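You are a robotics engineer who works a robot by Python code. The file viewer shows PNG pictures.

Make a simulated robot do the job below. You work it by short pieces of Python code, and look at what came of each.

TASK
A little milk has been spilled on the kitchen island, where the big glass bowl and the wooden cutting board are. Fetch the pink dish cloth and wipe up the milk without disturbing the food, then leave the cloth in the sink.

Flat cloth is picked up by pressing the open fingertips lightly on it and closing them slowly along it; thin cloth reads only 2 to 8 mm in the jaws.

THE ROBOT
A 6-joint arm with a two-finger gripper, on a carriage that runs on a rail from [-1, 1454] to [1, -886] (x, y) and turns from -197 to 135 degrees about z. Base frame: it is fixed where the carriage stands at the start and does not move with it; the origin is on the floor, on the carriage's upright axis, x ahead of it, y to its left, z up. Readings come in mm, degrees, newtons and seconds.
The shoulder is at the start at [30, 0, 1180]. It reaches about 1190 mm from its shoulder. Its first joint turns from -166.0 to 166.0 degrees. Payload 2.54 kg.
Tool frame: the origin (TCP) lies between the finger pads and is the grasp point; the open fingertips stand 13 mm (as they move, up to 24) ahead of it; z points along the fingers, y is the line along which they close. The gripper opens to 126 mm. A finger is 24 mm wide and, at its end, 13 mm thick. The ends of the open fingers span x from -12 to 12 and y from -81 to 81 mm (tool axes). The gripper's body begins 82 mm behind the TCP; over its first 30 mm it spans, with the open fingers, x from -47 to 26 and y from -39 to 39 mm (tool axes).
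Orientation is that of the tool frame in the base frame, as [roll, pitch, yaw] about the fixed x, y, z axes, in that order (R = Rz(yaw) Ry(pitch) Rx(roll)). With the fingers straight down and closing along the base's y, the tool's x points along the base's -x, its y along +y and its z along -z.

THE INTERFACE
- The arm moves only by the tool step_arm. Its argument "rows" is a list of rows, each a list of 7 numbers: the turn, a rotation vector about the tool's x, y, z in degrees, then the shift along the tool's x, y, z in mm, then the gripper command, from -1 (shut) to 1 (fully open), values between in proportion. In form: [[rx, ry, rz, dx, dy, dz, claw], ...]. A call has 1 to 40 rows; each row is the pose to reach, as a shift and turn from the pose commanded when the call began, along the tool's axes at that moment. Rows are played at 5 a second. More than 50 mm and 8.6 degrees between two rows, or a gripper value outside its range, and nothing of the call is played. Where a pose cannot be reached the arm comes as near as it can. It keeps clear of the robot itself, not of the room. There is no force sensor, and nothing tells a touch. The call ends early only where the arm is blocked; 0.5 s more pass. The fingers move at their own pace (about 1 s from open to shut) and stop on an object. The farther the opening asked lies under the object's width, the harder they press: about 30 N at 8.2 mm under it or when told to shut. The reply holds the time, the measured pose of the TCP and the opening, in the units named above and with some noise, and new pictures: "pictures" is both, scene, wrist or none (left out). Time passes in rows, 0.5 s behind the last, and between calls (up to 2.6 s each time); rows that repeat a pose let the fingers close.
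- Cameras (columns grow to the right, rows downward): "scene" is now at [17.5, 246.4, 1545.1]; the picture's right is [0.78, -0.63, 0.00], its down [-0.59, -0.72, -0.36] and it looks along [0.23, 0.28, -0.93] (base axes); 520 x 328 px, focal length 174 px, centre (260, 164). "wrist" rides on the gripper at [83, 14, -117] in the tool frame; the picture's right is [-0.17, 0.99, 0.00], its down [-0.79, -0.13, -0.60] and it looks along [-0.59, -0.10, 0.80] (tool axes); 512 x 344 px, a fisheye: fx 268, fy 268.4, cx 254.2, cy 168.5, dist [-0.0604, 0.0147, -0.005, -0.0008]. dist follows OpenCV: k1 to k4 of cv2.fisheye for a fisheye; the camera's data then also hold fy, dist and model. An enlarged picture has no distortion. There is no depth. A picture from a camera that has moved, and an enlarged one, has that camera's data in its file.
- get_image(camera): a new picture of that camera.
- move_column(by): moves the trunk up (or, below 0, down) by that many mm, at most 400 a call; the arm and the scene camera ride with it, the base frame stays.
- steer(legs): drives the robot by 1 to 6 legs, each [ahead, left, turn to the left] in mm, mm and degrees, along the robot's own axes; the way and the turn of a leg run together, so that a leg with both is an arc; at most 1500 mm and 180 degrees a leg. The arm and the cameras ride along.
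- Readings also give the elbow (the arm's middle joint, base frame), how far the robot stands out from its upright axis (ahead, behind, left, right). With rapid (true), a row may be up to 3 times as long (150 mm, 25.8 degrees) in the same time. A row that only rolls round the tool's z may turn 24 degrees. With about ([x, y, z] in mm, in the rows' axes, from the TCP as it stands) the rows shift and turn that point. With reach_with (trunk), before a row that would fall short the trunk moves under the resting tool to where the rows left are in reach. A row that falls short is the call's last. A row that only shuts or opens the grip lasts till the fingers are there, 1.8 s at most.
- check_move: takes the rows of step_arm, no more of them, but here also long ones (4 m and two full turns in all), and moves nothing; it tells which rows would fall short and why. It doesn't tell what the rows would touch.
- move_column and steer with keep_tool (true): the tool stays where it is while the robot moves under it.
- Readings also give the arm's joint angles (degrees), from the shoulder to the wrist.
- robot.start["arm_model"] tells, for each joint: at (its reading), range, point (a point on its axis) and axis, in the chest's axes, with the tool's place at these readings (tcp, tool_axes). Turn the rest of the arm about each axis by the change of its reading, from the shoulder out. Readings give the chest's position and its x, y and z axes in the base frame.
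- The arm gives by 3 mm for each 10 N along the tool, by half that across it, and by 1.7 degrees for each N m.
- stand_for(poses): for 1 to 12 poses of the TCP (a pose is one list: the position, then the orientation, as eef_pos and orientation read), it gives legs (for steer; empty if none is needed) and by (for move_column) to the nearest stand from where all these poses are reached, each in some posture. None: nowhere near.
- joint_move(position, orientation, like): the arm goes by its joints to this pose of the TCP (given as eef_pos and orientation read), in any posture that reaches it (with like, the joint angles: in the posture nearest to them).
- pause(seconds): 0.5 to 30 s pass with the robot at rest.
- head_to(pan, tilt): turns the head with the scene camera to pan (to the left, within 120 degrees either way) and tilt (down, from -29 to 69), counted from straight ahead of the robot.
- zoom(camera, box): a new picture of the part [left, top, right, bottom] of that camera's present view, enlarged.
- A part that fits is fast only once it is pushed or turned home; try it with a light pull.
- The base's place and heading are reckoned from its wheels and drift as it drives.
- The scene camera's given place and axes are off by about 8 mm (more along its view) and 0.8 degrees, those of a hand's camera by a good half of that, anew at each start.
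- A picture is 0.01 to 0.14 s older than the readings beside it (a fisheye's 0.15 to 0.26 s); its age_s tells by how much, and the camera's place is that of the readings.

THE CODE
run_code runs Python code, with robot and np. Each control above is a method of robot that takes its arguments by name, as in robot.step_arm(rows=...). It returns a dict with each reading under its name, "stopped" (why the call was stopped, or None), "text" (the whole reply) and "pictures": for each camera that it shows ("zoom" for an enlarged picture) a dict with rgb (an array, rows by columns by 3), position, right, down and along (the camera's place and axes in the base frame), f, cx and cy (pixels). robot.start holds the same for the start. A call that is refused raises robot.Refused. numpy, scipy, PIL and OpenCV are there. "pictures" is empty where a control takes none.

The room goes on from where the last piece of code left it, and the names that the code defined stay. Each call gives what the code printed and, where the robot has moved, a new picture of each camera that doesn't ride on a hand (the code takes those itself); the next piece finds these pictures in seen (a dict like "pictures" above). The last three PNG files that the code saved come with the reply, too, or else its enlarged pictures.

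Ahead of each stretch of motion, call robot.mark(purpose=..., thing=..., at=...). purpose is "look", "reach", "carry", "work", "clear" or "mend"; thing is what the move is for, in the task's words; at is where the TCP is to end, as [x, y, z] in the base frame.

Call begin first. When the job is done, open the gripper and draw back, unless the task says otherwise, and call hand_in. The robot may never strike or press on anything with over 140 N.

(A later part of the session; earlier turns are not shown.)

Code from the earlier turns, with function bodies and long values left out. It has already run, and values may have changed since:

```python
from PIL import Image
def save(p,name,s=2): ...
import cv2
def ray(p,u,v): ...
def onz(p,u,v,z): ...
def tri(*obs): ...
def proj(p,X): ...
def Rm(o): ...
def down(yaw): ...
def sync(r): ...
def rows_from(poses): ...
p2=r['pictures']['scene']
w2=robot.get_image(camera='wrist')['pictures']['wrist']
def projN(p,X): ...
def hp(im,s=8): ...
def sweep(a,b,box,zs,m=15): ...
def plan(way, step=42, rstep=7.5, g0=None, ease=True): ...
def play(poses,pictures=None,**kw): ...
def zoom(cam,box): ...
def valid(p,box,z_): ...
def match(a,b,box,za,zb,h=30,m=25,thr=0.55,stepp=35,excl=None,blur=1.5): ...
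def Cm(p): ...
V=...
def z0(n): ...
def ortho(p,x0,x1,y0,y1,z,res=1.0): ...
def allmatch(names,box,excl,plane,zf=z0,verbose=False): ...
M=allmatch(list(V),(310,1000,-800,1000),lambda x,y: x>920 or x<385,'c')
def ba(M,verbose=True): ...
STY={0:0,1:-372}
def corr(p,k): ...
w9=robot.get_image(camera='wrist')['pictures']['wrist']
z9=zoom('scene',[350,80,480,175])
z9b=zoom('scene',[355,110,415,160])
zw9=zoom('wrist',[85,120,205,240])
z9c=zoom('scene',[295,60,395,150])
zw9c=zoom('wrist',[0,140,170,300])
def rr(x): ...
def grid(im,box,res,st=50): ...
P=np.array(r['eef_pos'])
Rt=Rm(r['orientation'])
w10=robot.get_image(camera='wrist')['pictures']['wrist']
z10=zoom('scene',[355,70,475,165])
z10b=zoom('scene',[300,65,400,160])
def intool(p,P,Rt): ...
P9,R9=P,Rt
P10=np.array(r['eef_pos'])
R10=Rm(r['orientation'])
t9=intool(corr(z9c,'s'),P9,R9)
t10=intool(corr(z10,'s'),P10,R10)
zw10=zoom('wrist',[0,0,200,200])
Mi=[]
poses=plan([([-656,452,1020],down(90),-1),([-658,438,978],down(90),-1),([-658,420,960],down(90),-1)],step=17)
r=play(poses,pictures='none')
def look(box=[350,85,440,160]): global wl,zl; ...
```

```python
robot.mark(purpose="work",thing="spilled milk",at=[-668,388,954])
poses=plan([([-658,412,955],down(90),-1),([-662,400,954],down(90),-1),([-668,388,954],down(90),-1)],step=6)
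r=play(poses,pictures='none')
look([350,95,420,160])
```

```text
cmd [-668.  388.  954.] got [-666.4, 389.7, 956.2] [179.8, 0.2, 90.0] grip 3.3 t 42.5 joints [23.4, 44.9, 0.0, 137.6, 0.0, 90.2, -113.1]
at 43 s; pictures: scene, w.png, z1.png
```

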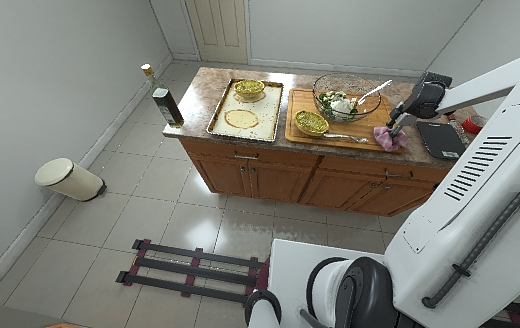

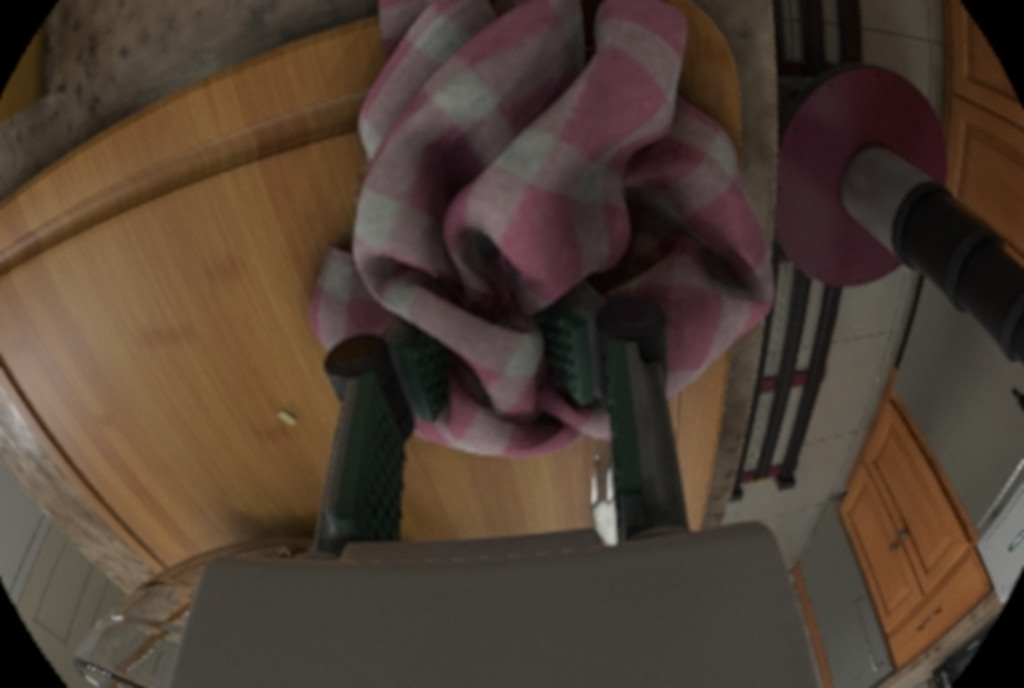

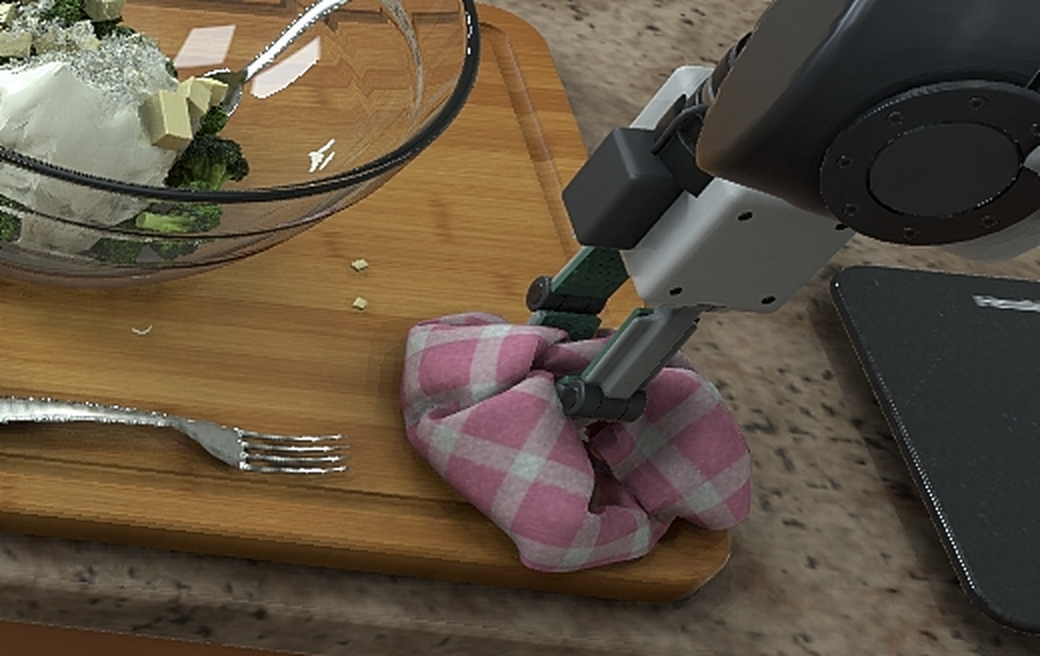

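```python
robot.mark(purpose="work",thing="spilled milk",at=[-660,385,954])
loop=[(-676,374),(-686,386),(-682,408),(-661,421),(-641,412),(-638,396),(-650,385),(-660,382)]
poses=plan([([x,y,954],down(90),-1) for x,y in loop],step=8)
print(len(poses))
r=play(poses,pictures='none')
look([350,95,420,160])
```

```text
19
cmd [-660.  382.  954.] got [-660.4, 383.4, 955.0] [179.8, 0.2, 90.0] grip 2.8 t 47.9 joints [23.2, 44.2, 0.0, 138.6, 0.1, 90.3, -112.9]
at 49 s; pictures: scene, w.png, z1.png
```

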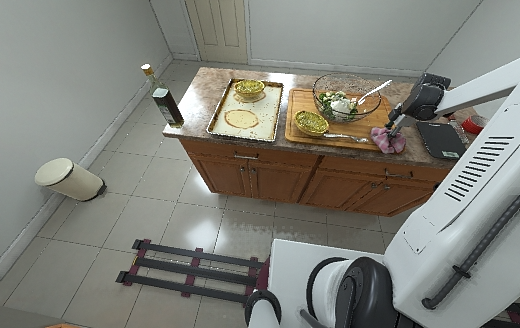

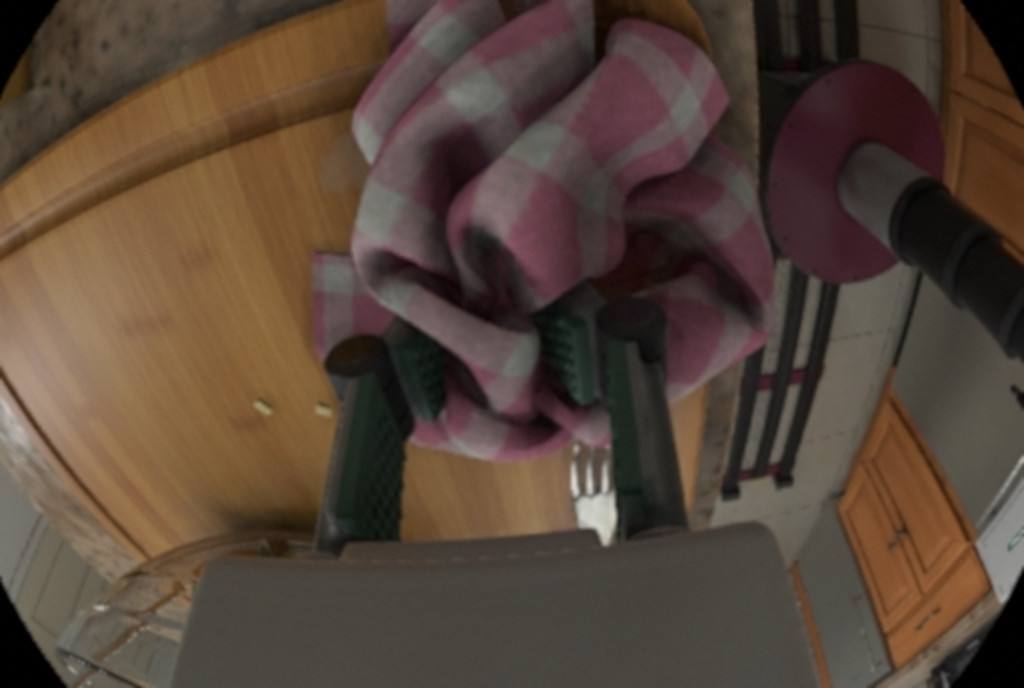

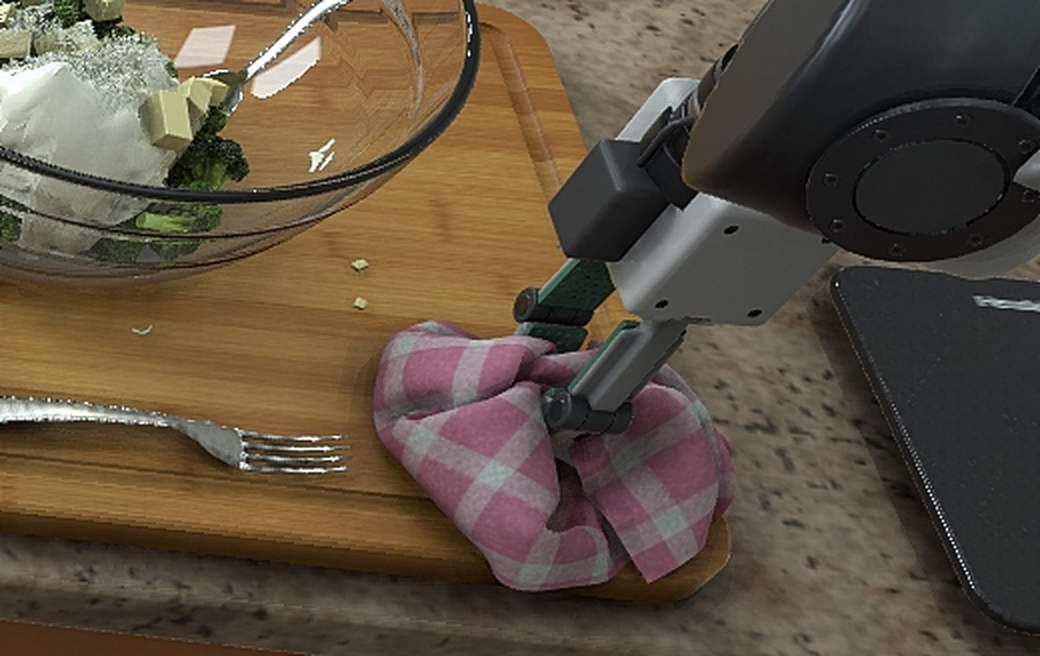

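```python
q=zoom('wrist',[120,30,220,150]); save(q,'z2.png',2)
print(onz(corr(wl,'w'),340/2,165/2,931))
box=(-800,-540,280,520)
Image.fromarray(grid(ortho(corr(wl,'w'),*box,931,0.3),box,0.3)).save('o.png')
```

```text
[-695.27725073  427.12589137  931.        ]
at 51 s; pictures: z2.png, o.png
```

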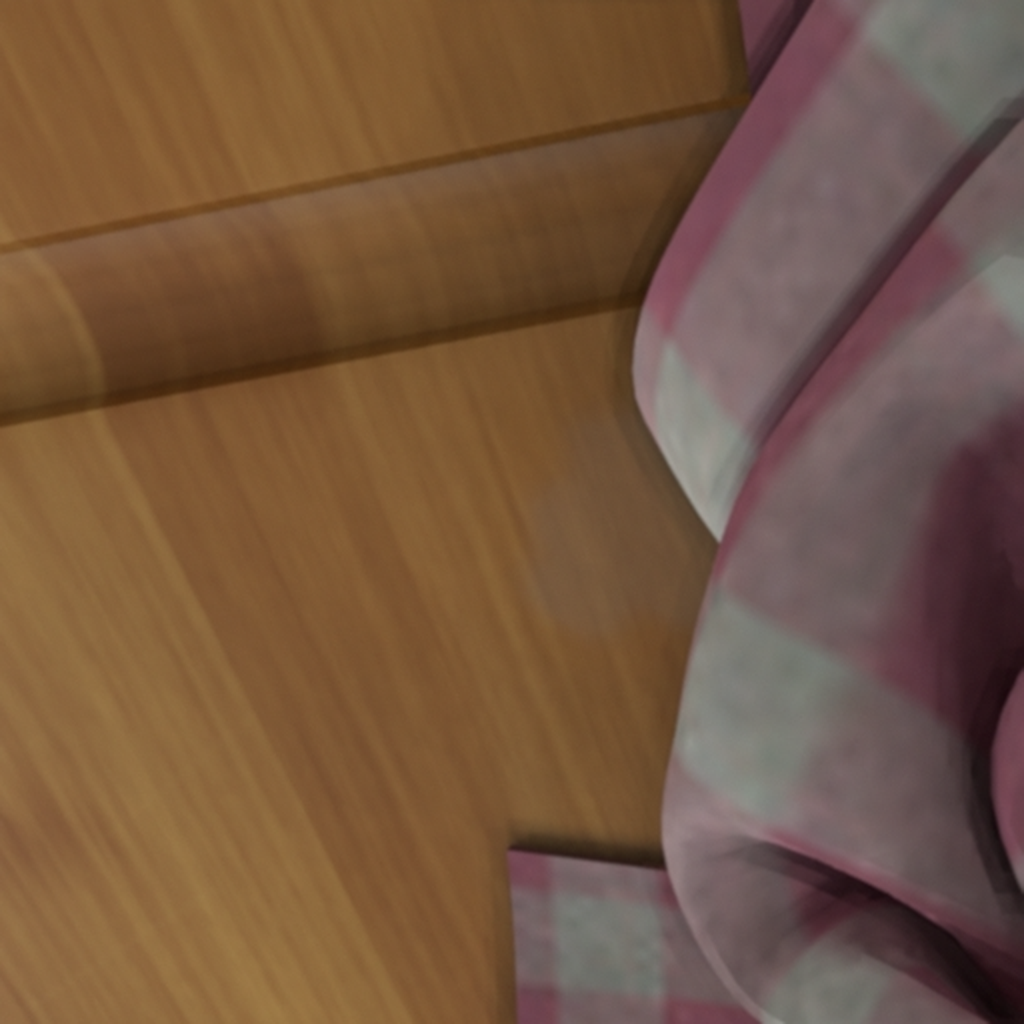

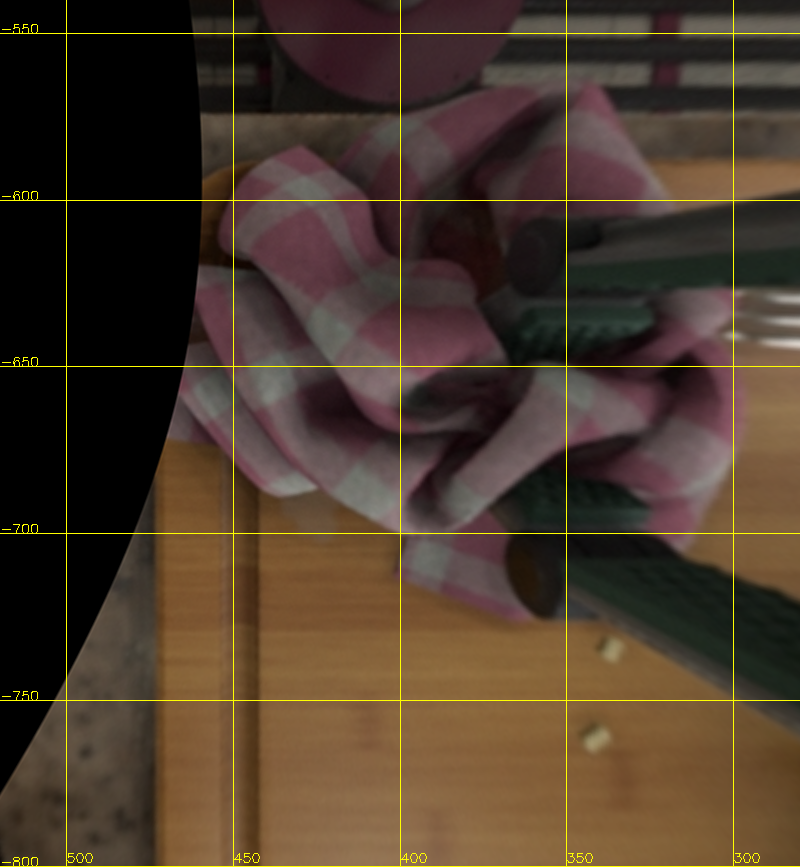

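```python
robot.mark(purpose="work",thing="spilled milk",at=[-662,410,953])
loop=[(-678,386),(-692,405),(-696,426),(-676,431),(-651,427),(-636,411),(-638,392),(-655,382),(-673,384),(-678,404),(-662,412)]
poses=plan([([x,y,953],down(90),-1) for x,y in loop],step=8.5)
print(len(poses))
r=play(poses,pictures='none')
wa=robot.get_image(camera='wrist')['pictures']['wrist']; save(wa,'wa.png',2)
robot.mark(purpose="carry",thing="pink dish cloth",at=[-640,470,1095])
r=play(plan([([-660,420,1000],down(90),-1),([-640,470,1095],down(90),-1)],step=24),pictures='none')
wl=robot.get_image(camera='wrist')['pictures']['wrist']; save(wl,'w.png',2)
zl=zoom('scene',[355,110,415,160]); save(zl,'z1.png',2)
```

```text
28
cmd [-662.  412.  953.] got [-663.6, 414.1, 954.5] [-179.9, 0.3, 90.0] grip 2.8 t 57.7 joints [25.4, 45.5, 0.0, 137.2, 0.3, 90.1, -115.1]
cmd [-640.  470. 1095.] got [-640.8, 473.1, 1094.1] [179.9, 0.1, 89.9] grip 2.8 t 60.0 joints [30.5, 34.8, 0.0, 121.7, 0.1, 90.2, -120.2]
at 61 s; pictures: scene, wa.png, w.png, z1.png
```

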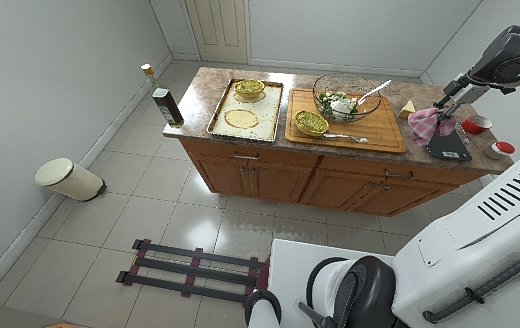

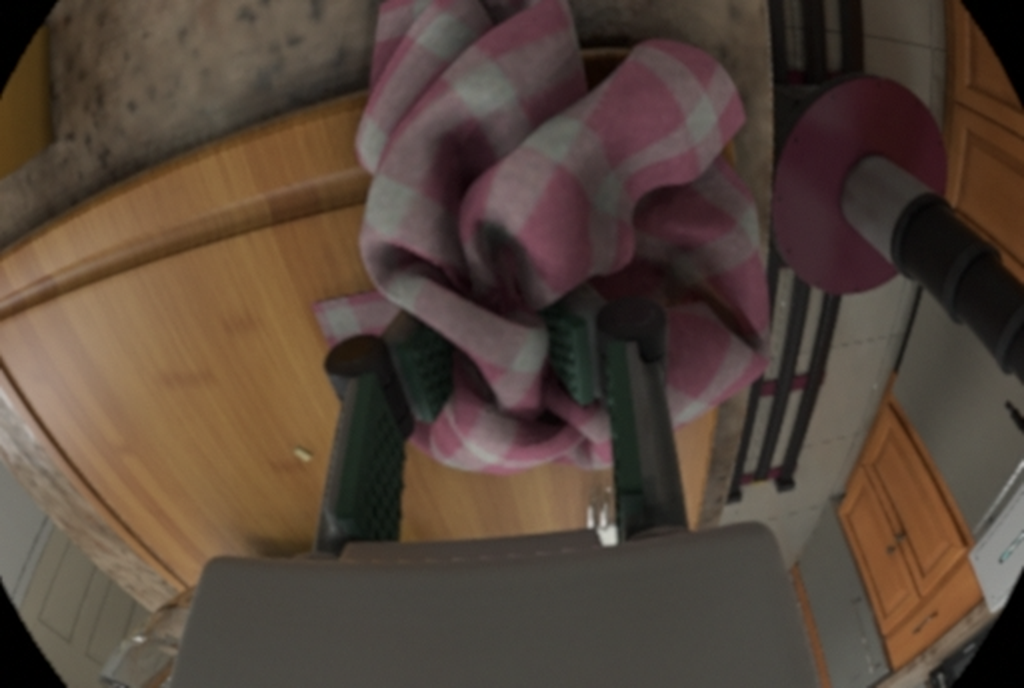

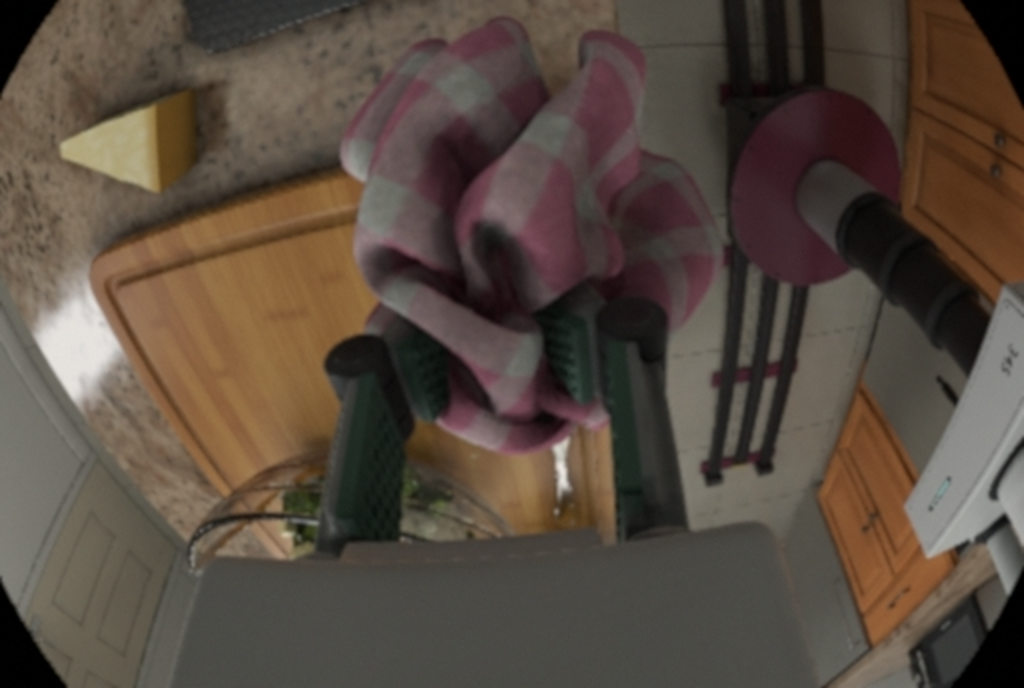

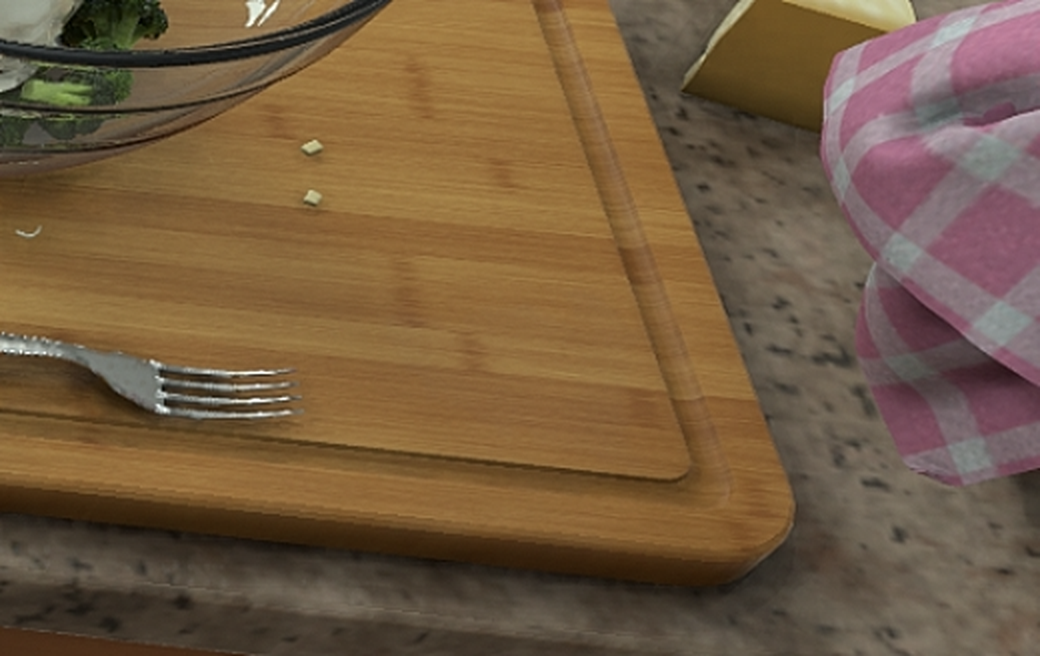

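```python
A=np.mean([zoom('scene',[355,110,415,160])['rgb'].astype(float) for _ in range(4)],0); B=z9b['rgb'].astype(float)
def br(I):
    I=cv2.GaussianBlur(I,(0,0),1.5); return I[...,2]/(I[...,0]+1)
a_,b_=br(A),br(B)
v1=np.clip((a_-0.25)/0.3,0,1)*255; v2=np.clip((a_-b_)*1500+128,0,255)
Image.fromarray(np.vstack([v1,v2]).astype(np.uint8)).resize((1040,1312)).save('o.png')
save(zoom('scene',[280,60,420,160]),'z1.png',2)
save(zoom('scene',[150,55,300,150]),'z2.png',2)
```

```text
at 65 s; pictures: o.png, z1.png, z2.png
```

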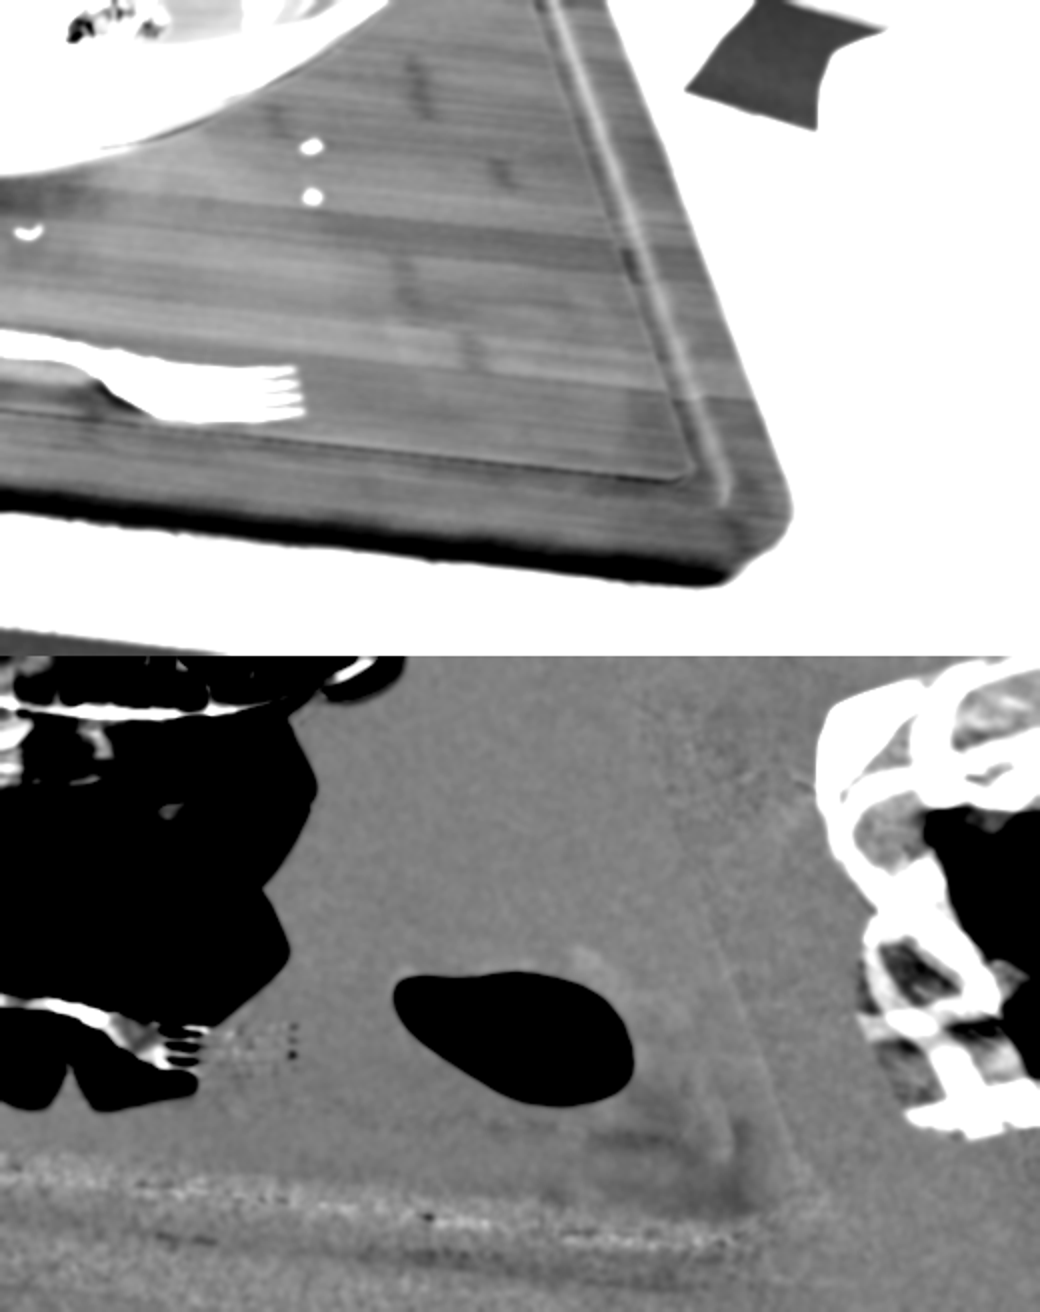

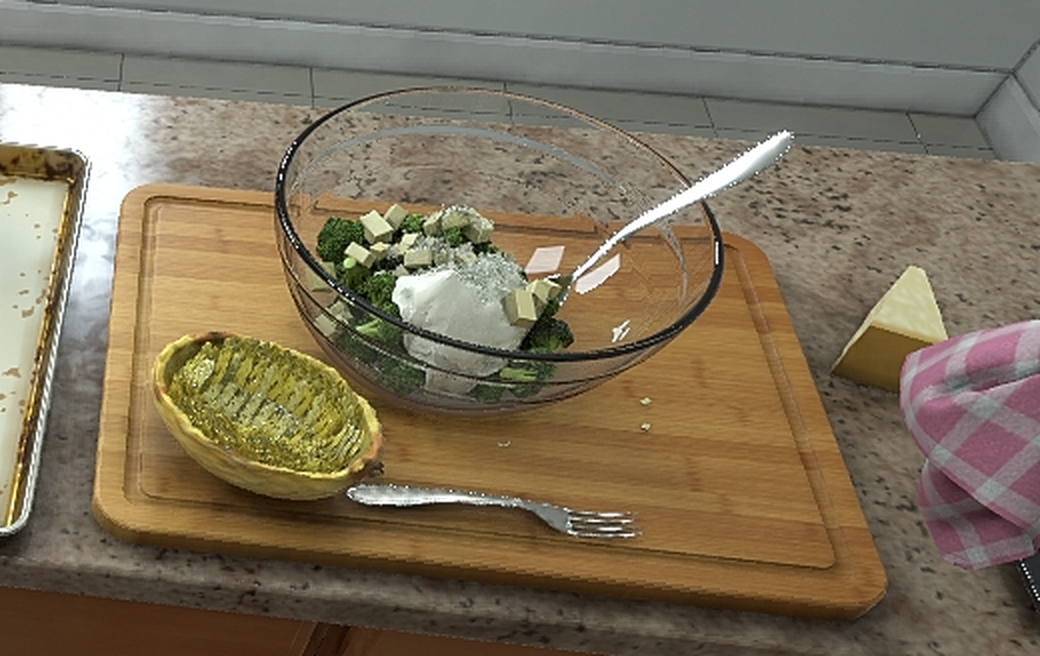

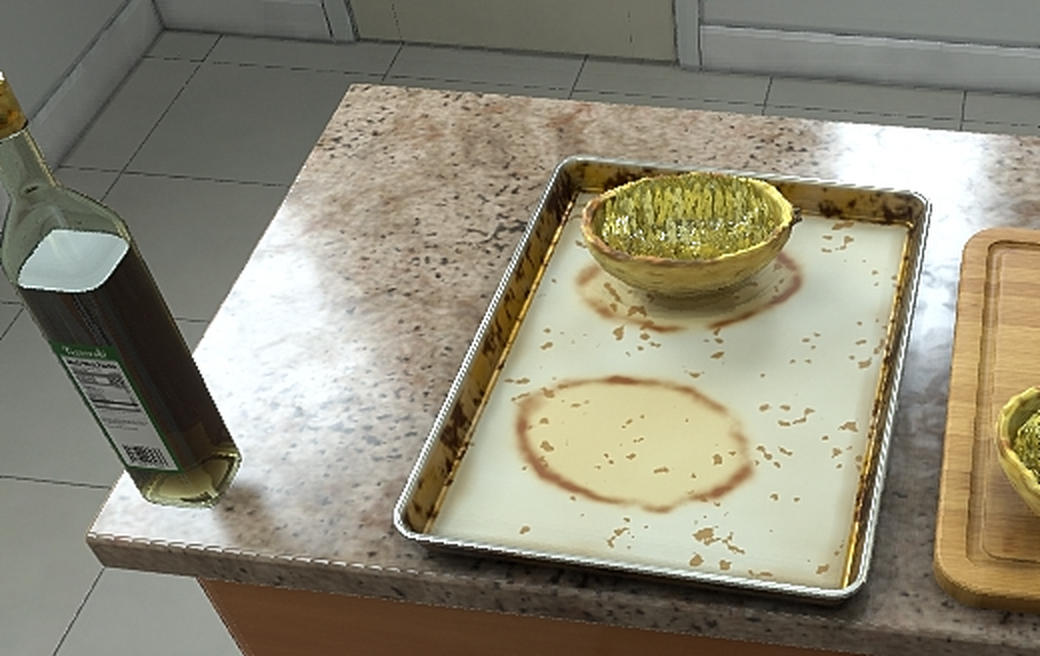

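```python
robot.mark(purpose="carry",thing="pink dish cloth to the sink",at=[625,270,800])
poses=plan([([-530,345,1145],down(48),-1),([-470,118,1170],down(0),-1)],step=38,rstep=7.2)
print(len(poses),robot.check_move(rows=rows_from(poses))['text'])
r=play(poses,pictures='none')
save(zoom('scene',[355,85,500,175]),'z1.png',2)
if not r['stopped'] and r['gripper_width']>1:
    r=robot.steer(legs=[[0,0,179.7]]); print(r['text']); sync(r)
    p11=r['pictures']['scene']; save(p11,'s.png',3)
    w11=robot.get_image(camera='wrist')['pictures']['wrist']; save(w11,'w.png',2)
```

```text
14 every row is in reach
cmd [-470.  118. 1170.] got [-470.1, 118.2, 1170.4] [-180.0, -0.2, 0.0] grip 2.8 t 68.9 joints [0.5, -0.9, 0.0, 122.4, 0.0, 90.2, -0.2]
time: 77.0
eef_pos: [469.8, 97.8, 1168.5]
orientation: [-179.9, -0.1, 177.5]
gripper_width: 2.8
joint angles: [0.4, -1.0, 0.0, 122.5, -0.1, 90.0, -0.2]
elbow: [20.8, 117.1, 1628.9]
trunk travel left (down, up): [-400.0, 90.0]
robot x, y, heading: [-0.8, 117.1, -2.2]
stands out: [518.0, 238.0, 1570.0, 1238.0]
chest position: [-0.5, 118.5, 1179.7]
chest axes: [[0.9993, -0.0375, 0.0], [0.0375, 0.9993, 0.0], [0.0, 0.0, 1.0]]
head pan, tilt: [8.0, 57.6]
at 78 s; pictures: scene, z1.png, s.png, w.png
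```

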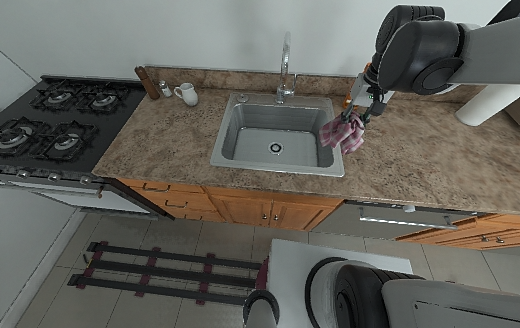

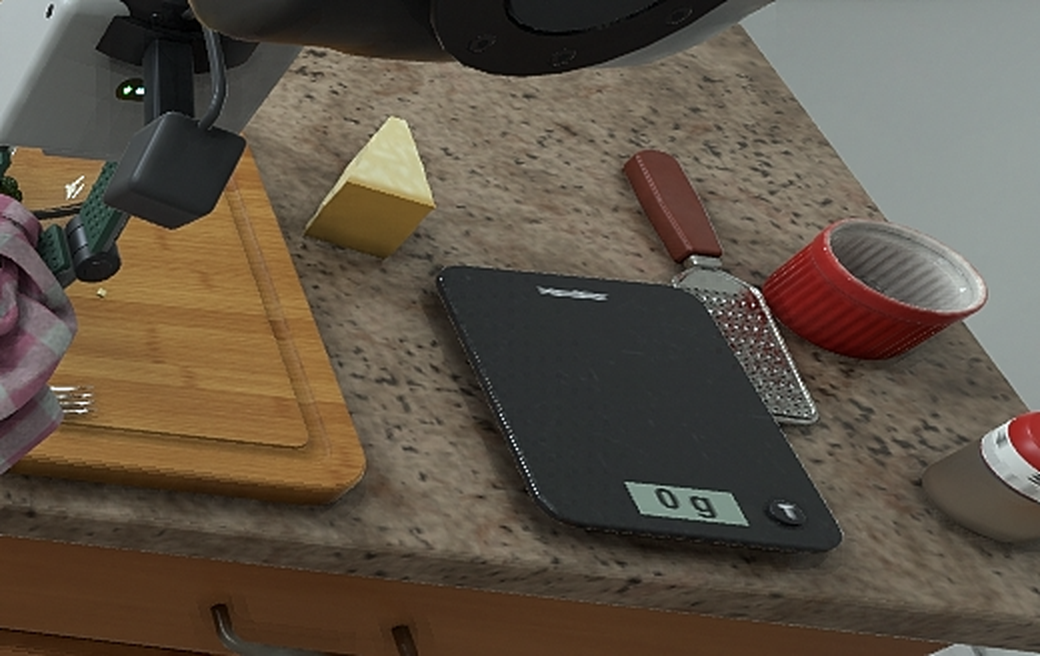

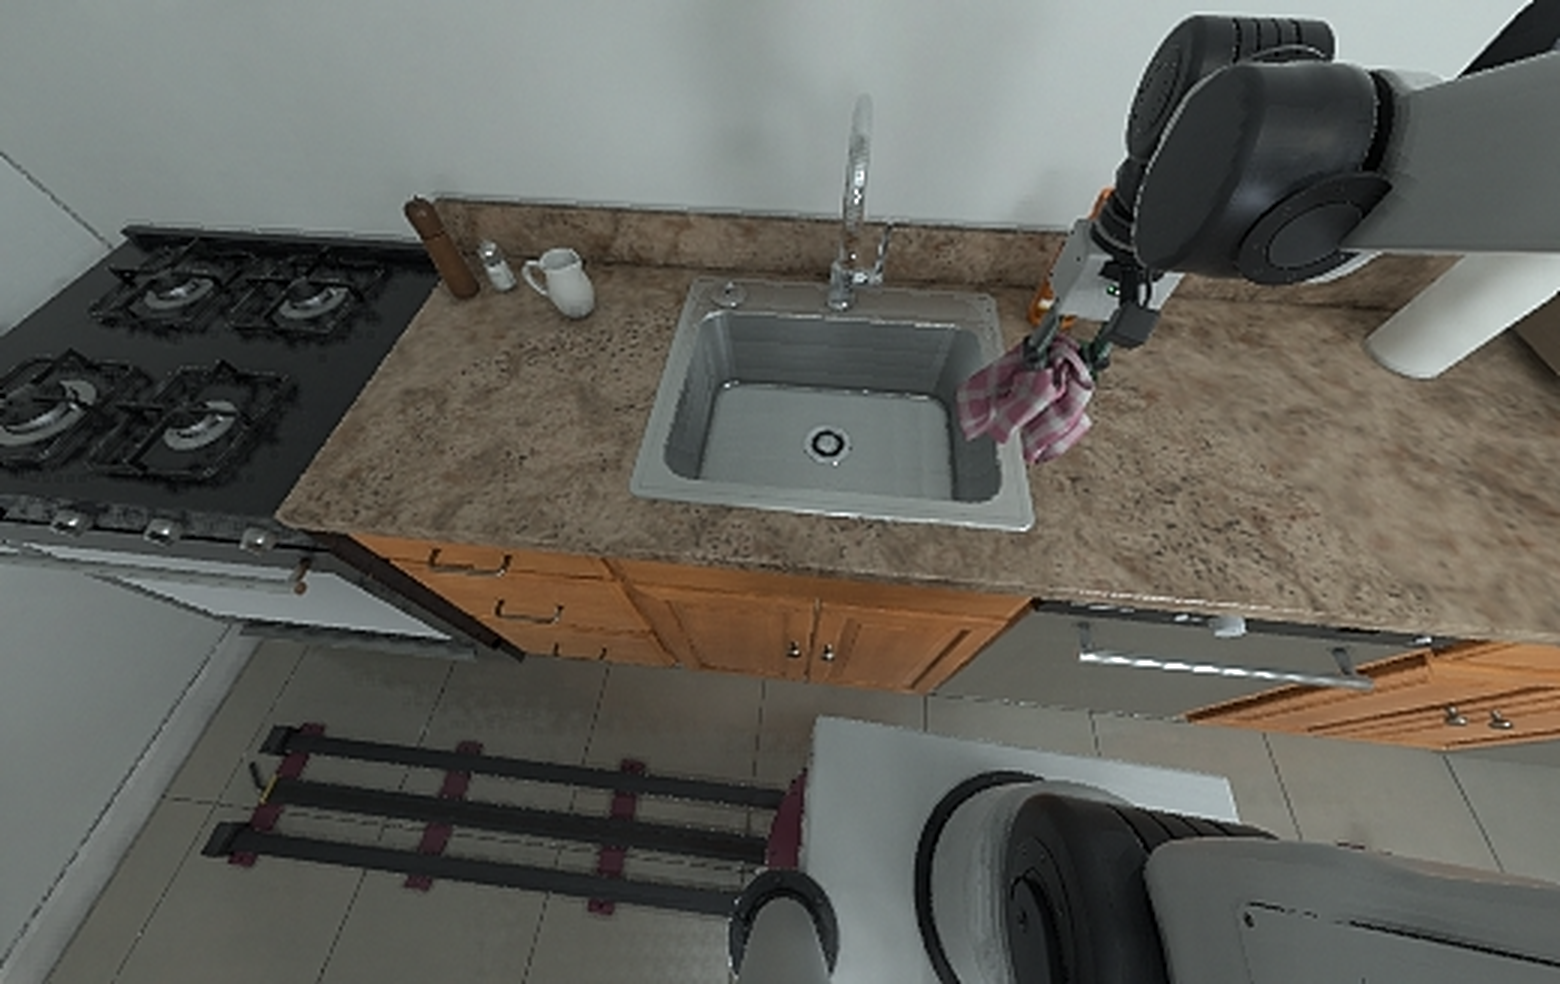

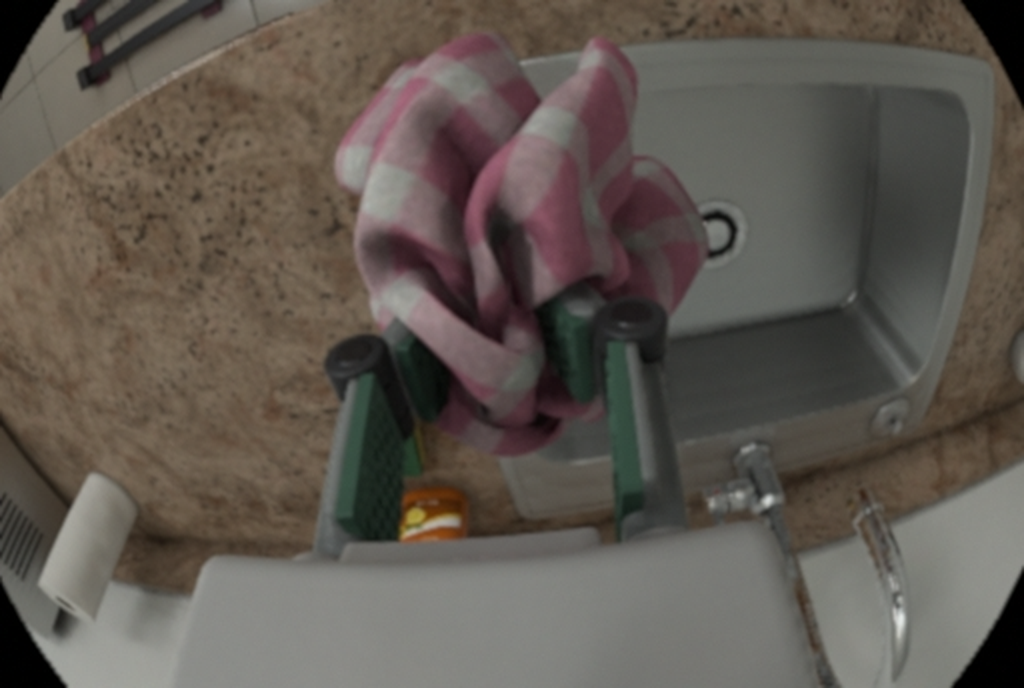

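```python
cp2,cp11,cw11,cw2=corr(p2,'s'),corr(p11,'s'),corr(w11,'w'),corr(w2,'w')
print('spout tip',tri((cp2,517/3,228/3),(cw11,865/2,497/2),(cw2,950/2,515/2)))
print('arch top',tri((cp2,513/3,76/3),(cp11,863/3,97/3)))
print('drain',tri((cp11,827/3,443/3),(cw11,714/2,235/2)),tri((cp2,597/3,416/3),(cp11,827/3,443/3)))
for n,(u,v) in dict(fl=(668,470),fr=(995,498),bl=(705,312),br=(975,330)).items(): print('rim',n,onz(cp11,u/3,v/3,913).round())
for n,(u,v) in dict(bl=(722,383),br=(945,400),l=(700,475),r=(952,495)).items(): print('floor',n,onz(cp11,u/3,v/3,740).round())
save(zoom('scene',[200,20,370,185]),'z1.png',2)
```

```text
spout tip (array([ 726.5,  324.7, 1106.1]), [4.3, 2.6, 3.2])
arch top (array([ 834.7,  307.7, 1257.9]), [0.6, 0.6])
drain (array([691. , 306.2, 738.7]), [1.6, 1.6]) (array([692.9, 306.9, 737.3]), [0.7, 0.7])
rim fl [484. 542. 913.]
rim fr [484.  69. 913.]
rim bl [836. 551. 913.]
rim br [837.  65. 913.]
floor bl [827. 535. 740.]
floor br [827.  73. 740.]
floor l [593. 538. 740.]
floor r [596.  74. 740.]
at 81 s; pictures: z1.png
```

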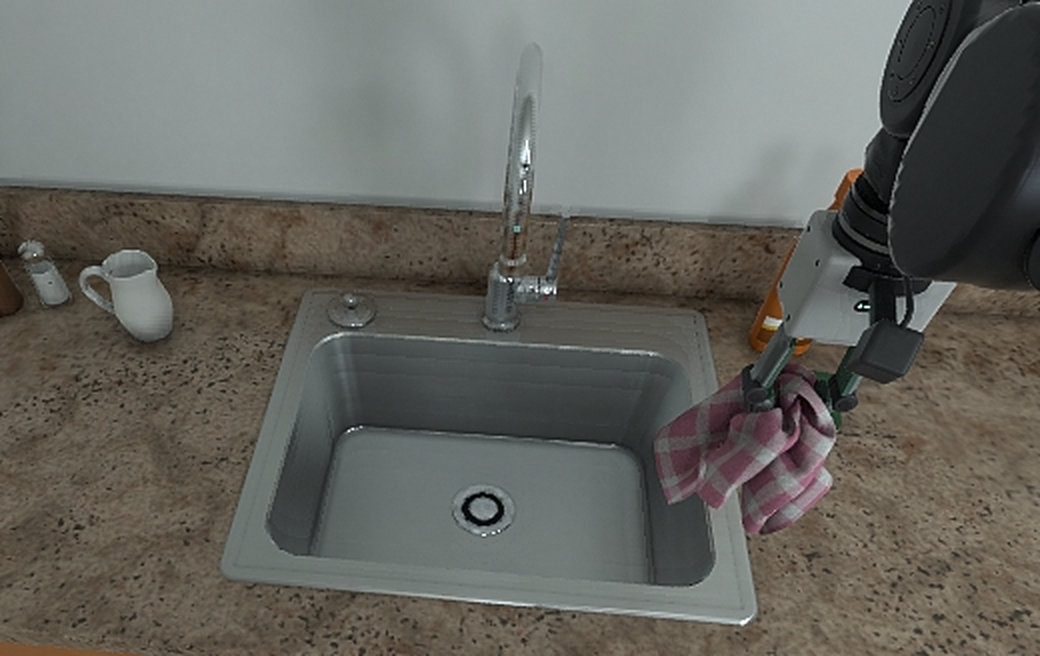

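```python
robot.mark(purpose="carry",thing="pink dish cloth into the sink",at=[630,205,785])
poses=plan([([595,180,1100],down(180),-1),([628,203,970],down(180),-1),([630,205,785],down(180),-1)],step=34)
ck=robot.check_move(rows=rows_from(poses))['text']; print(len(poses),ck)
if 'every row' in ck:
    r=play(poses,pictures='none')
    if not r['stopped']:
        robot.mark(purpose="clear",thing="pink dish cloth",at=[628,203,930])
        poses=[(np.array([630,205,785.]),down(180),g) for g in (-.5,0,.4,.7)]
        poses+=[(np.array([630,205,z_]),down(180),1) for z_ in (792,812,842,875,908,930)]
        r=play(poses,pictures='none')
    wl=robot.get_image(camera='wrist')['pictures']['wrist']; save(wl,'w.png',2)
    save(zoom('scene',[220,70,370,185]),'z1.png',2)
```

```text
16 every row is in reach
cmd [630. 205. 785.] got [629.0, 205.2, 786.0] [179.9, 0.1, 179.9] grip 2.8 t 84.8 joints [-10.5, 58.3, 0.0, 162.2, 0.0, 90.0, 8.4]
cmd [630 205 930] got [629.2, 205.4, 931.3] [179.9, 0.1, 179.9] grip 124.8 t 88.2 joints [-10.5, 40.7, 0.0, 148.5, 0.0, 90.0, 8.5]
at 88 s; pictures: scene, w.png, z1.png
```

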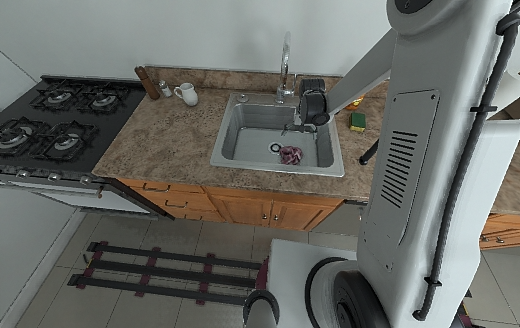

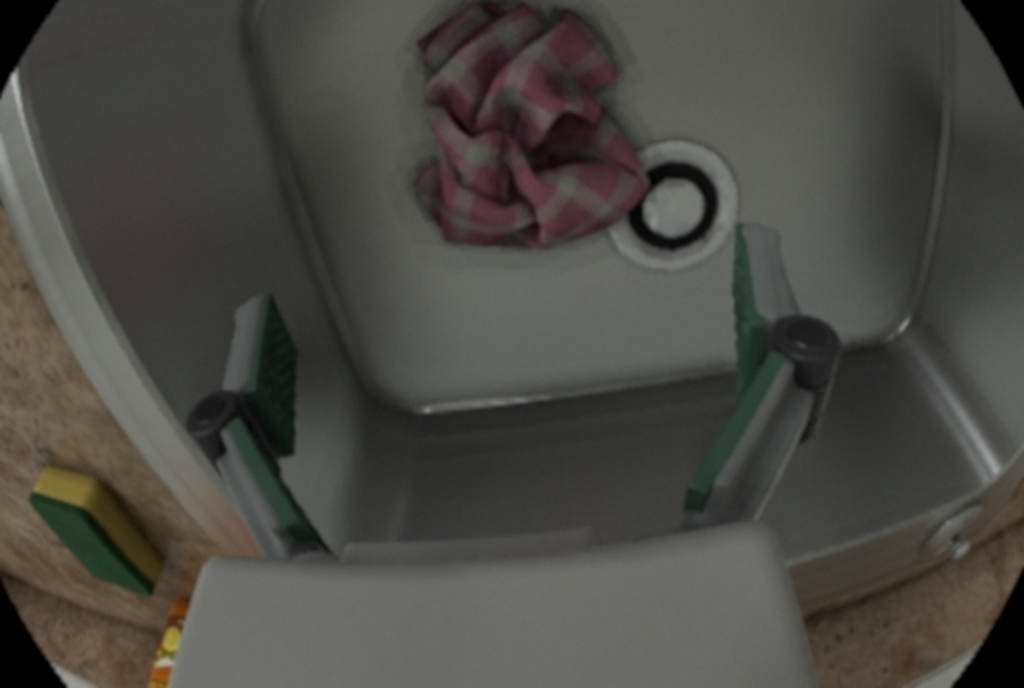

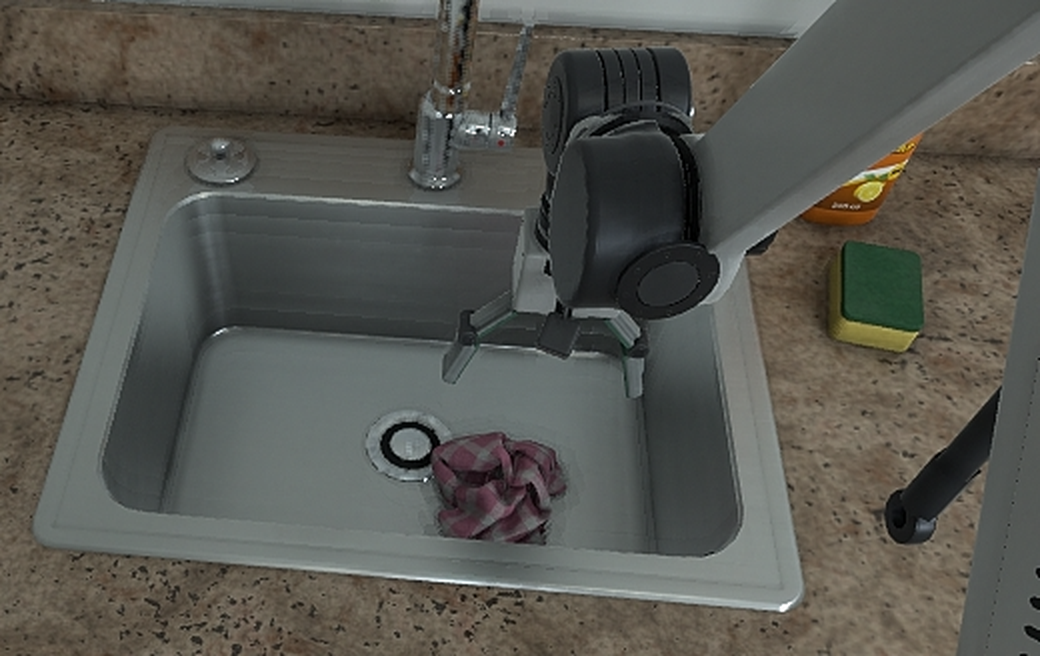

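```python
robot.mark(purpose="clear",thing="pink dish cloth",at=[470,150,1120])
r=play(plan([([590,192,1030],down(180),1),([470,150,1120],down(180),1)],step=40),pictures='none')
save(robot.get_image(camera='wrist')['pictures']['wrist'],'w.png',2)
save(zoom('scene',[200,60,370,185]),'z1.png',2)
```

```text
cmd [ 470.  150. 1120.] got [468.9, 149.4, 1121.0] [-180.0, 0.2, 180.0] grip 124.8 t 90.3 joints [-6.4, 3.5, 0.0, 130.7, 0.0, 89.8, 4.4]
at 90 s; pictures: scene, w.png, z1.png
```

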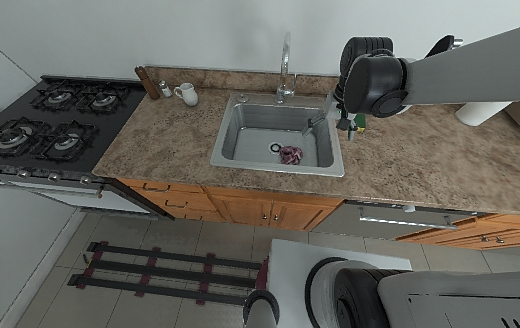

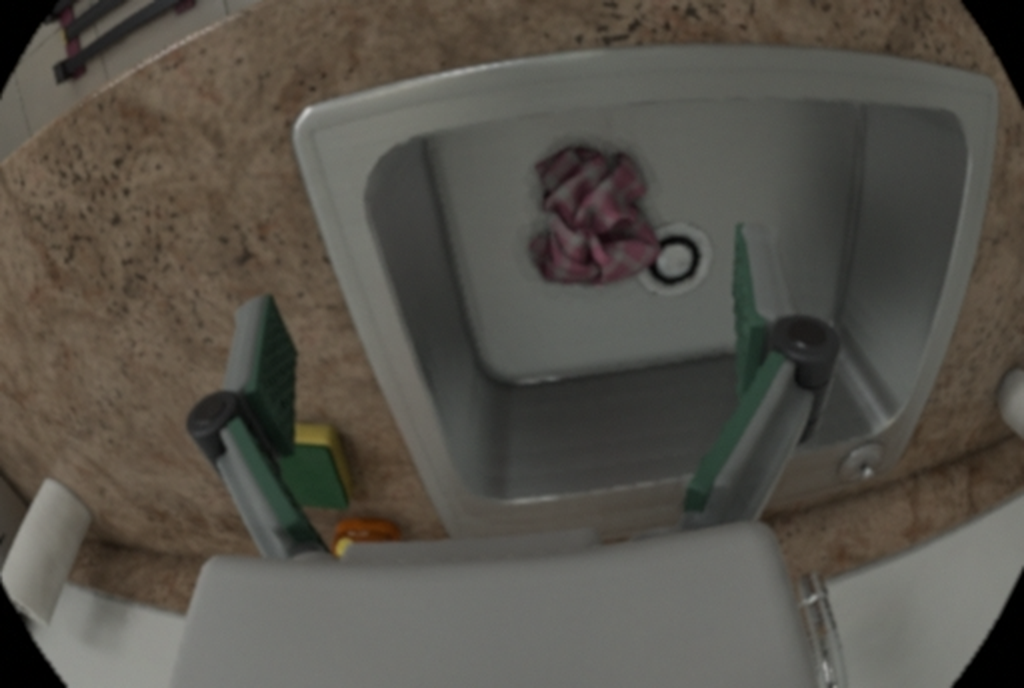

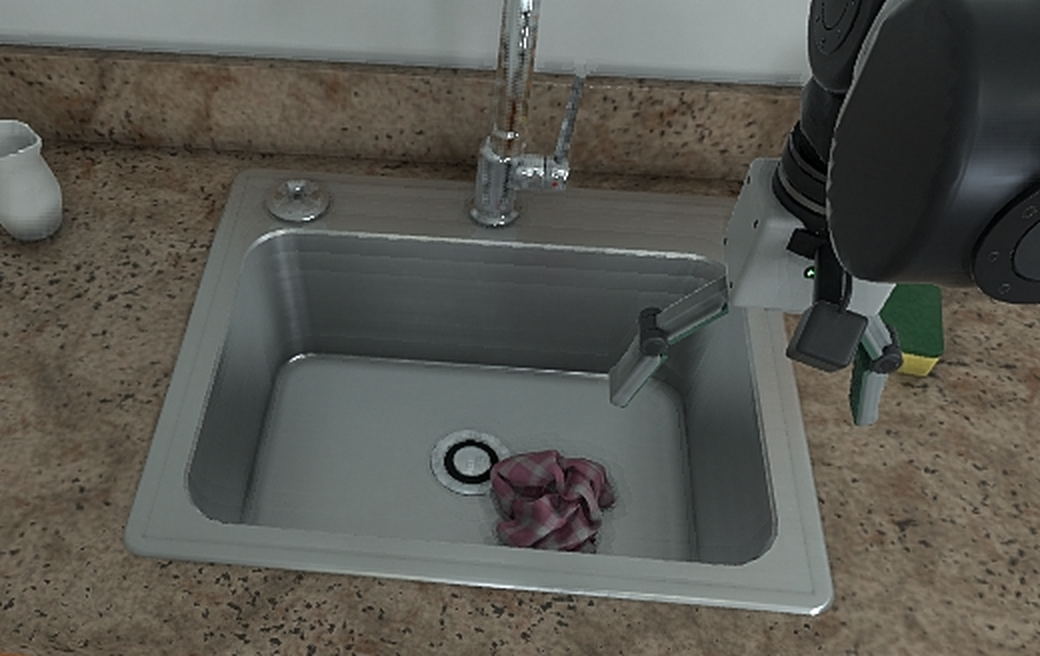

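Request:
hand_in()

```text
Handed in.
```

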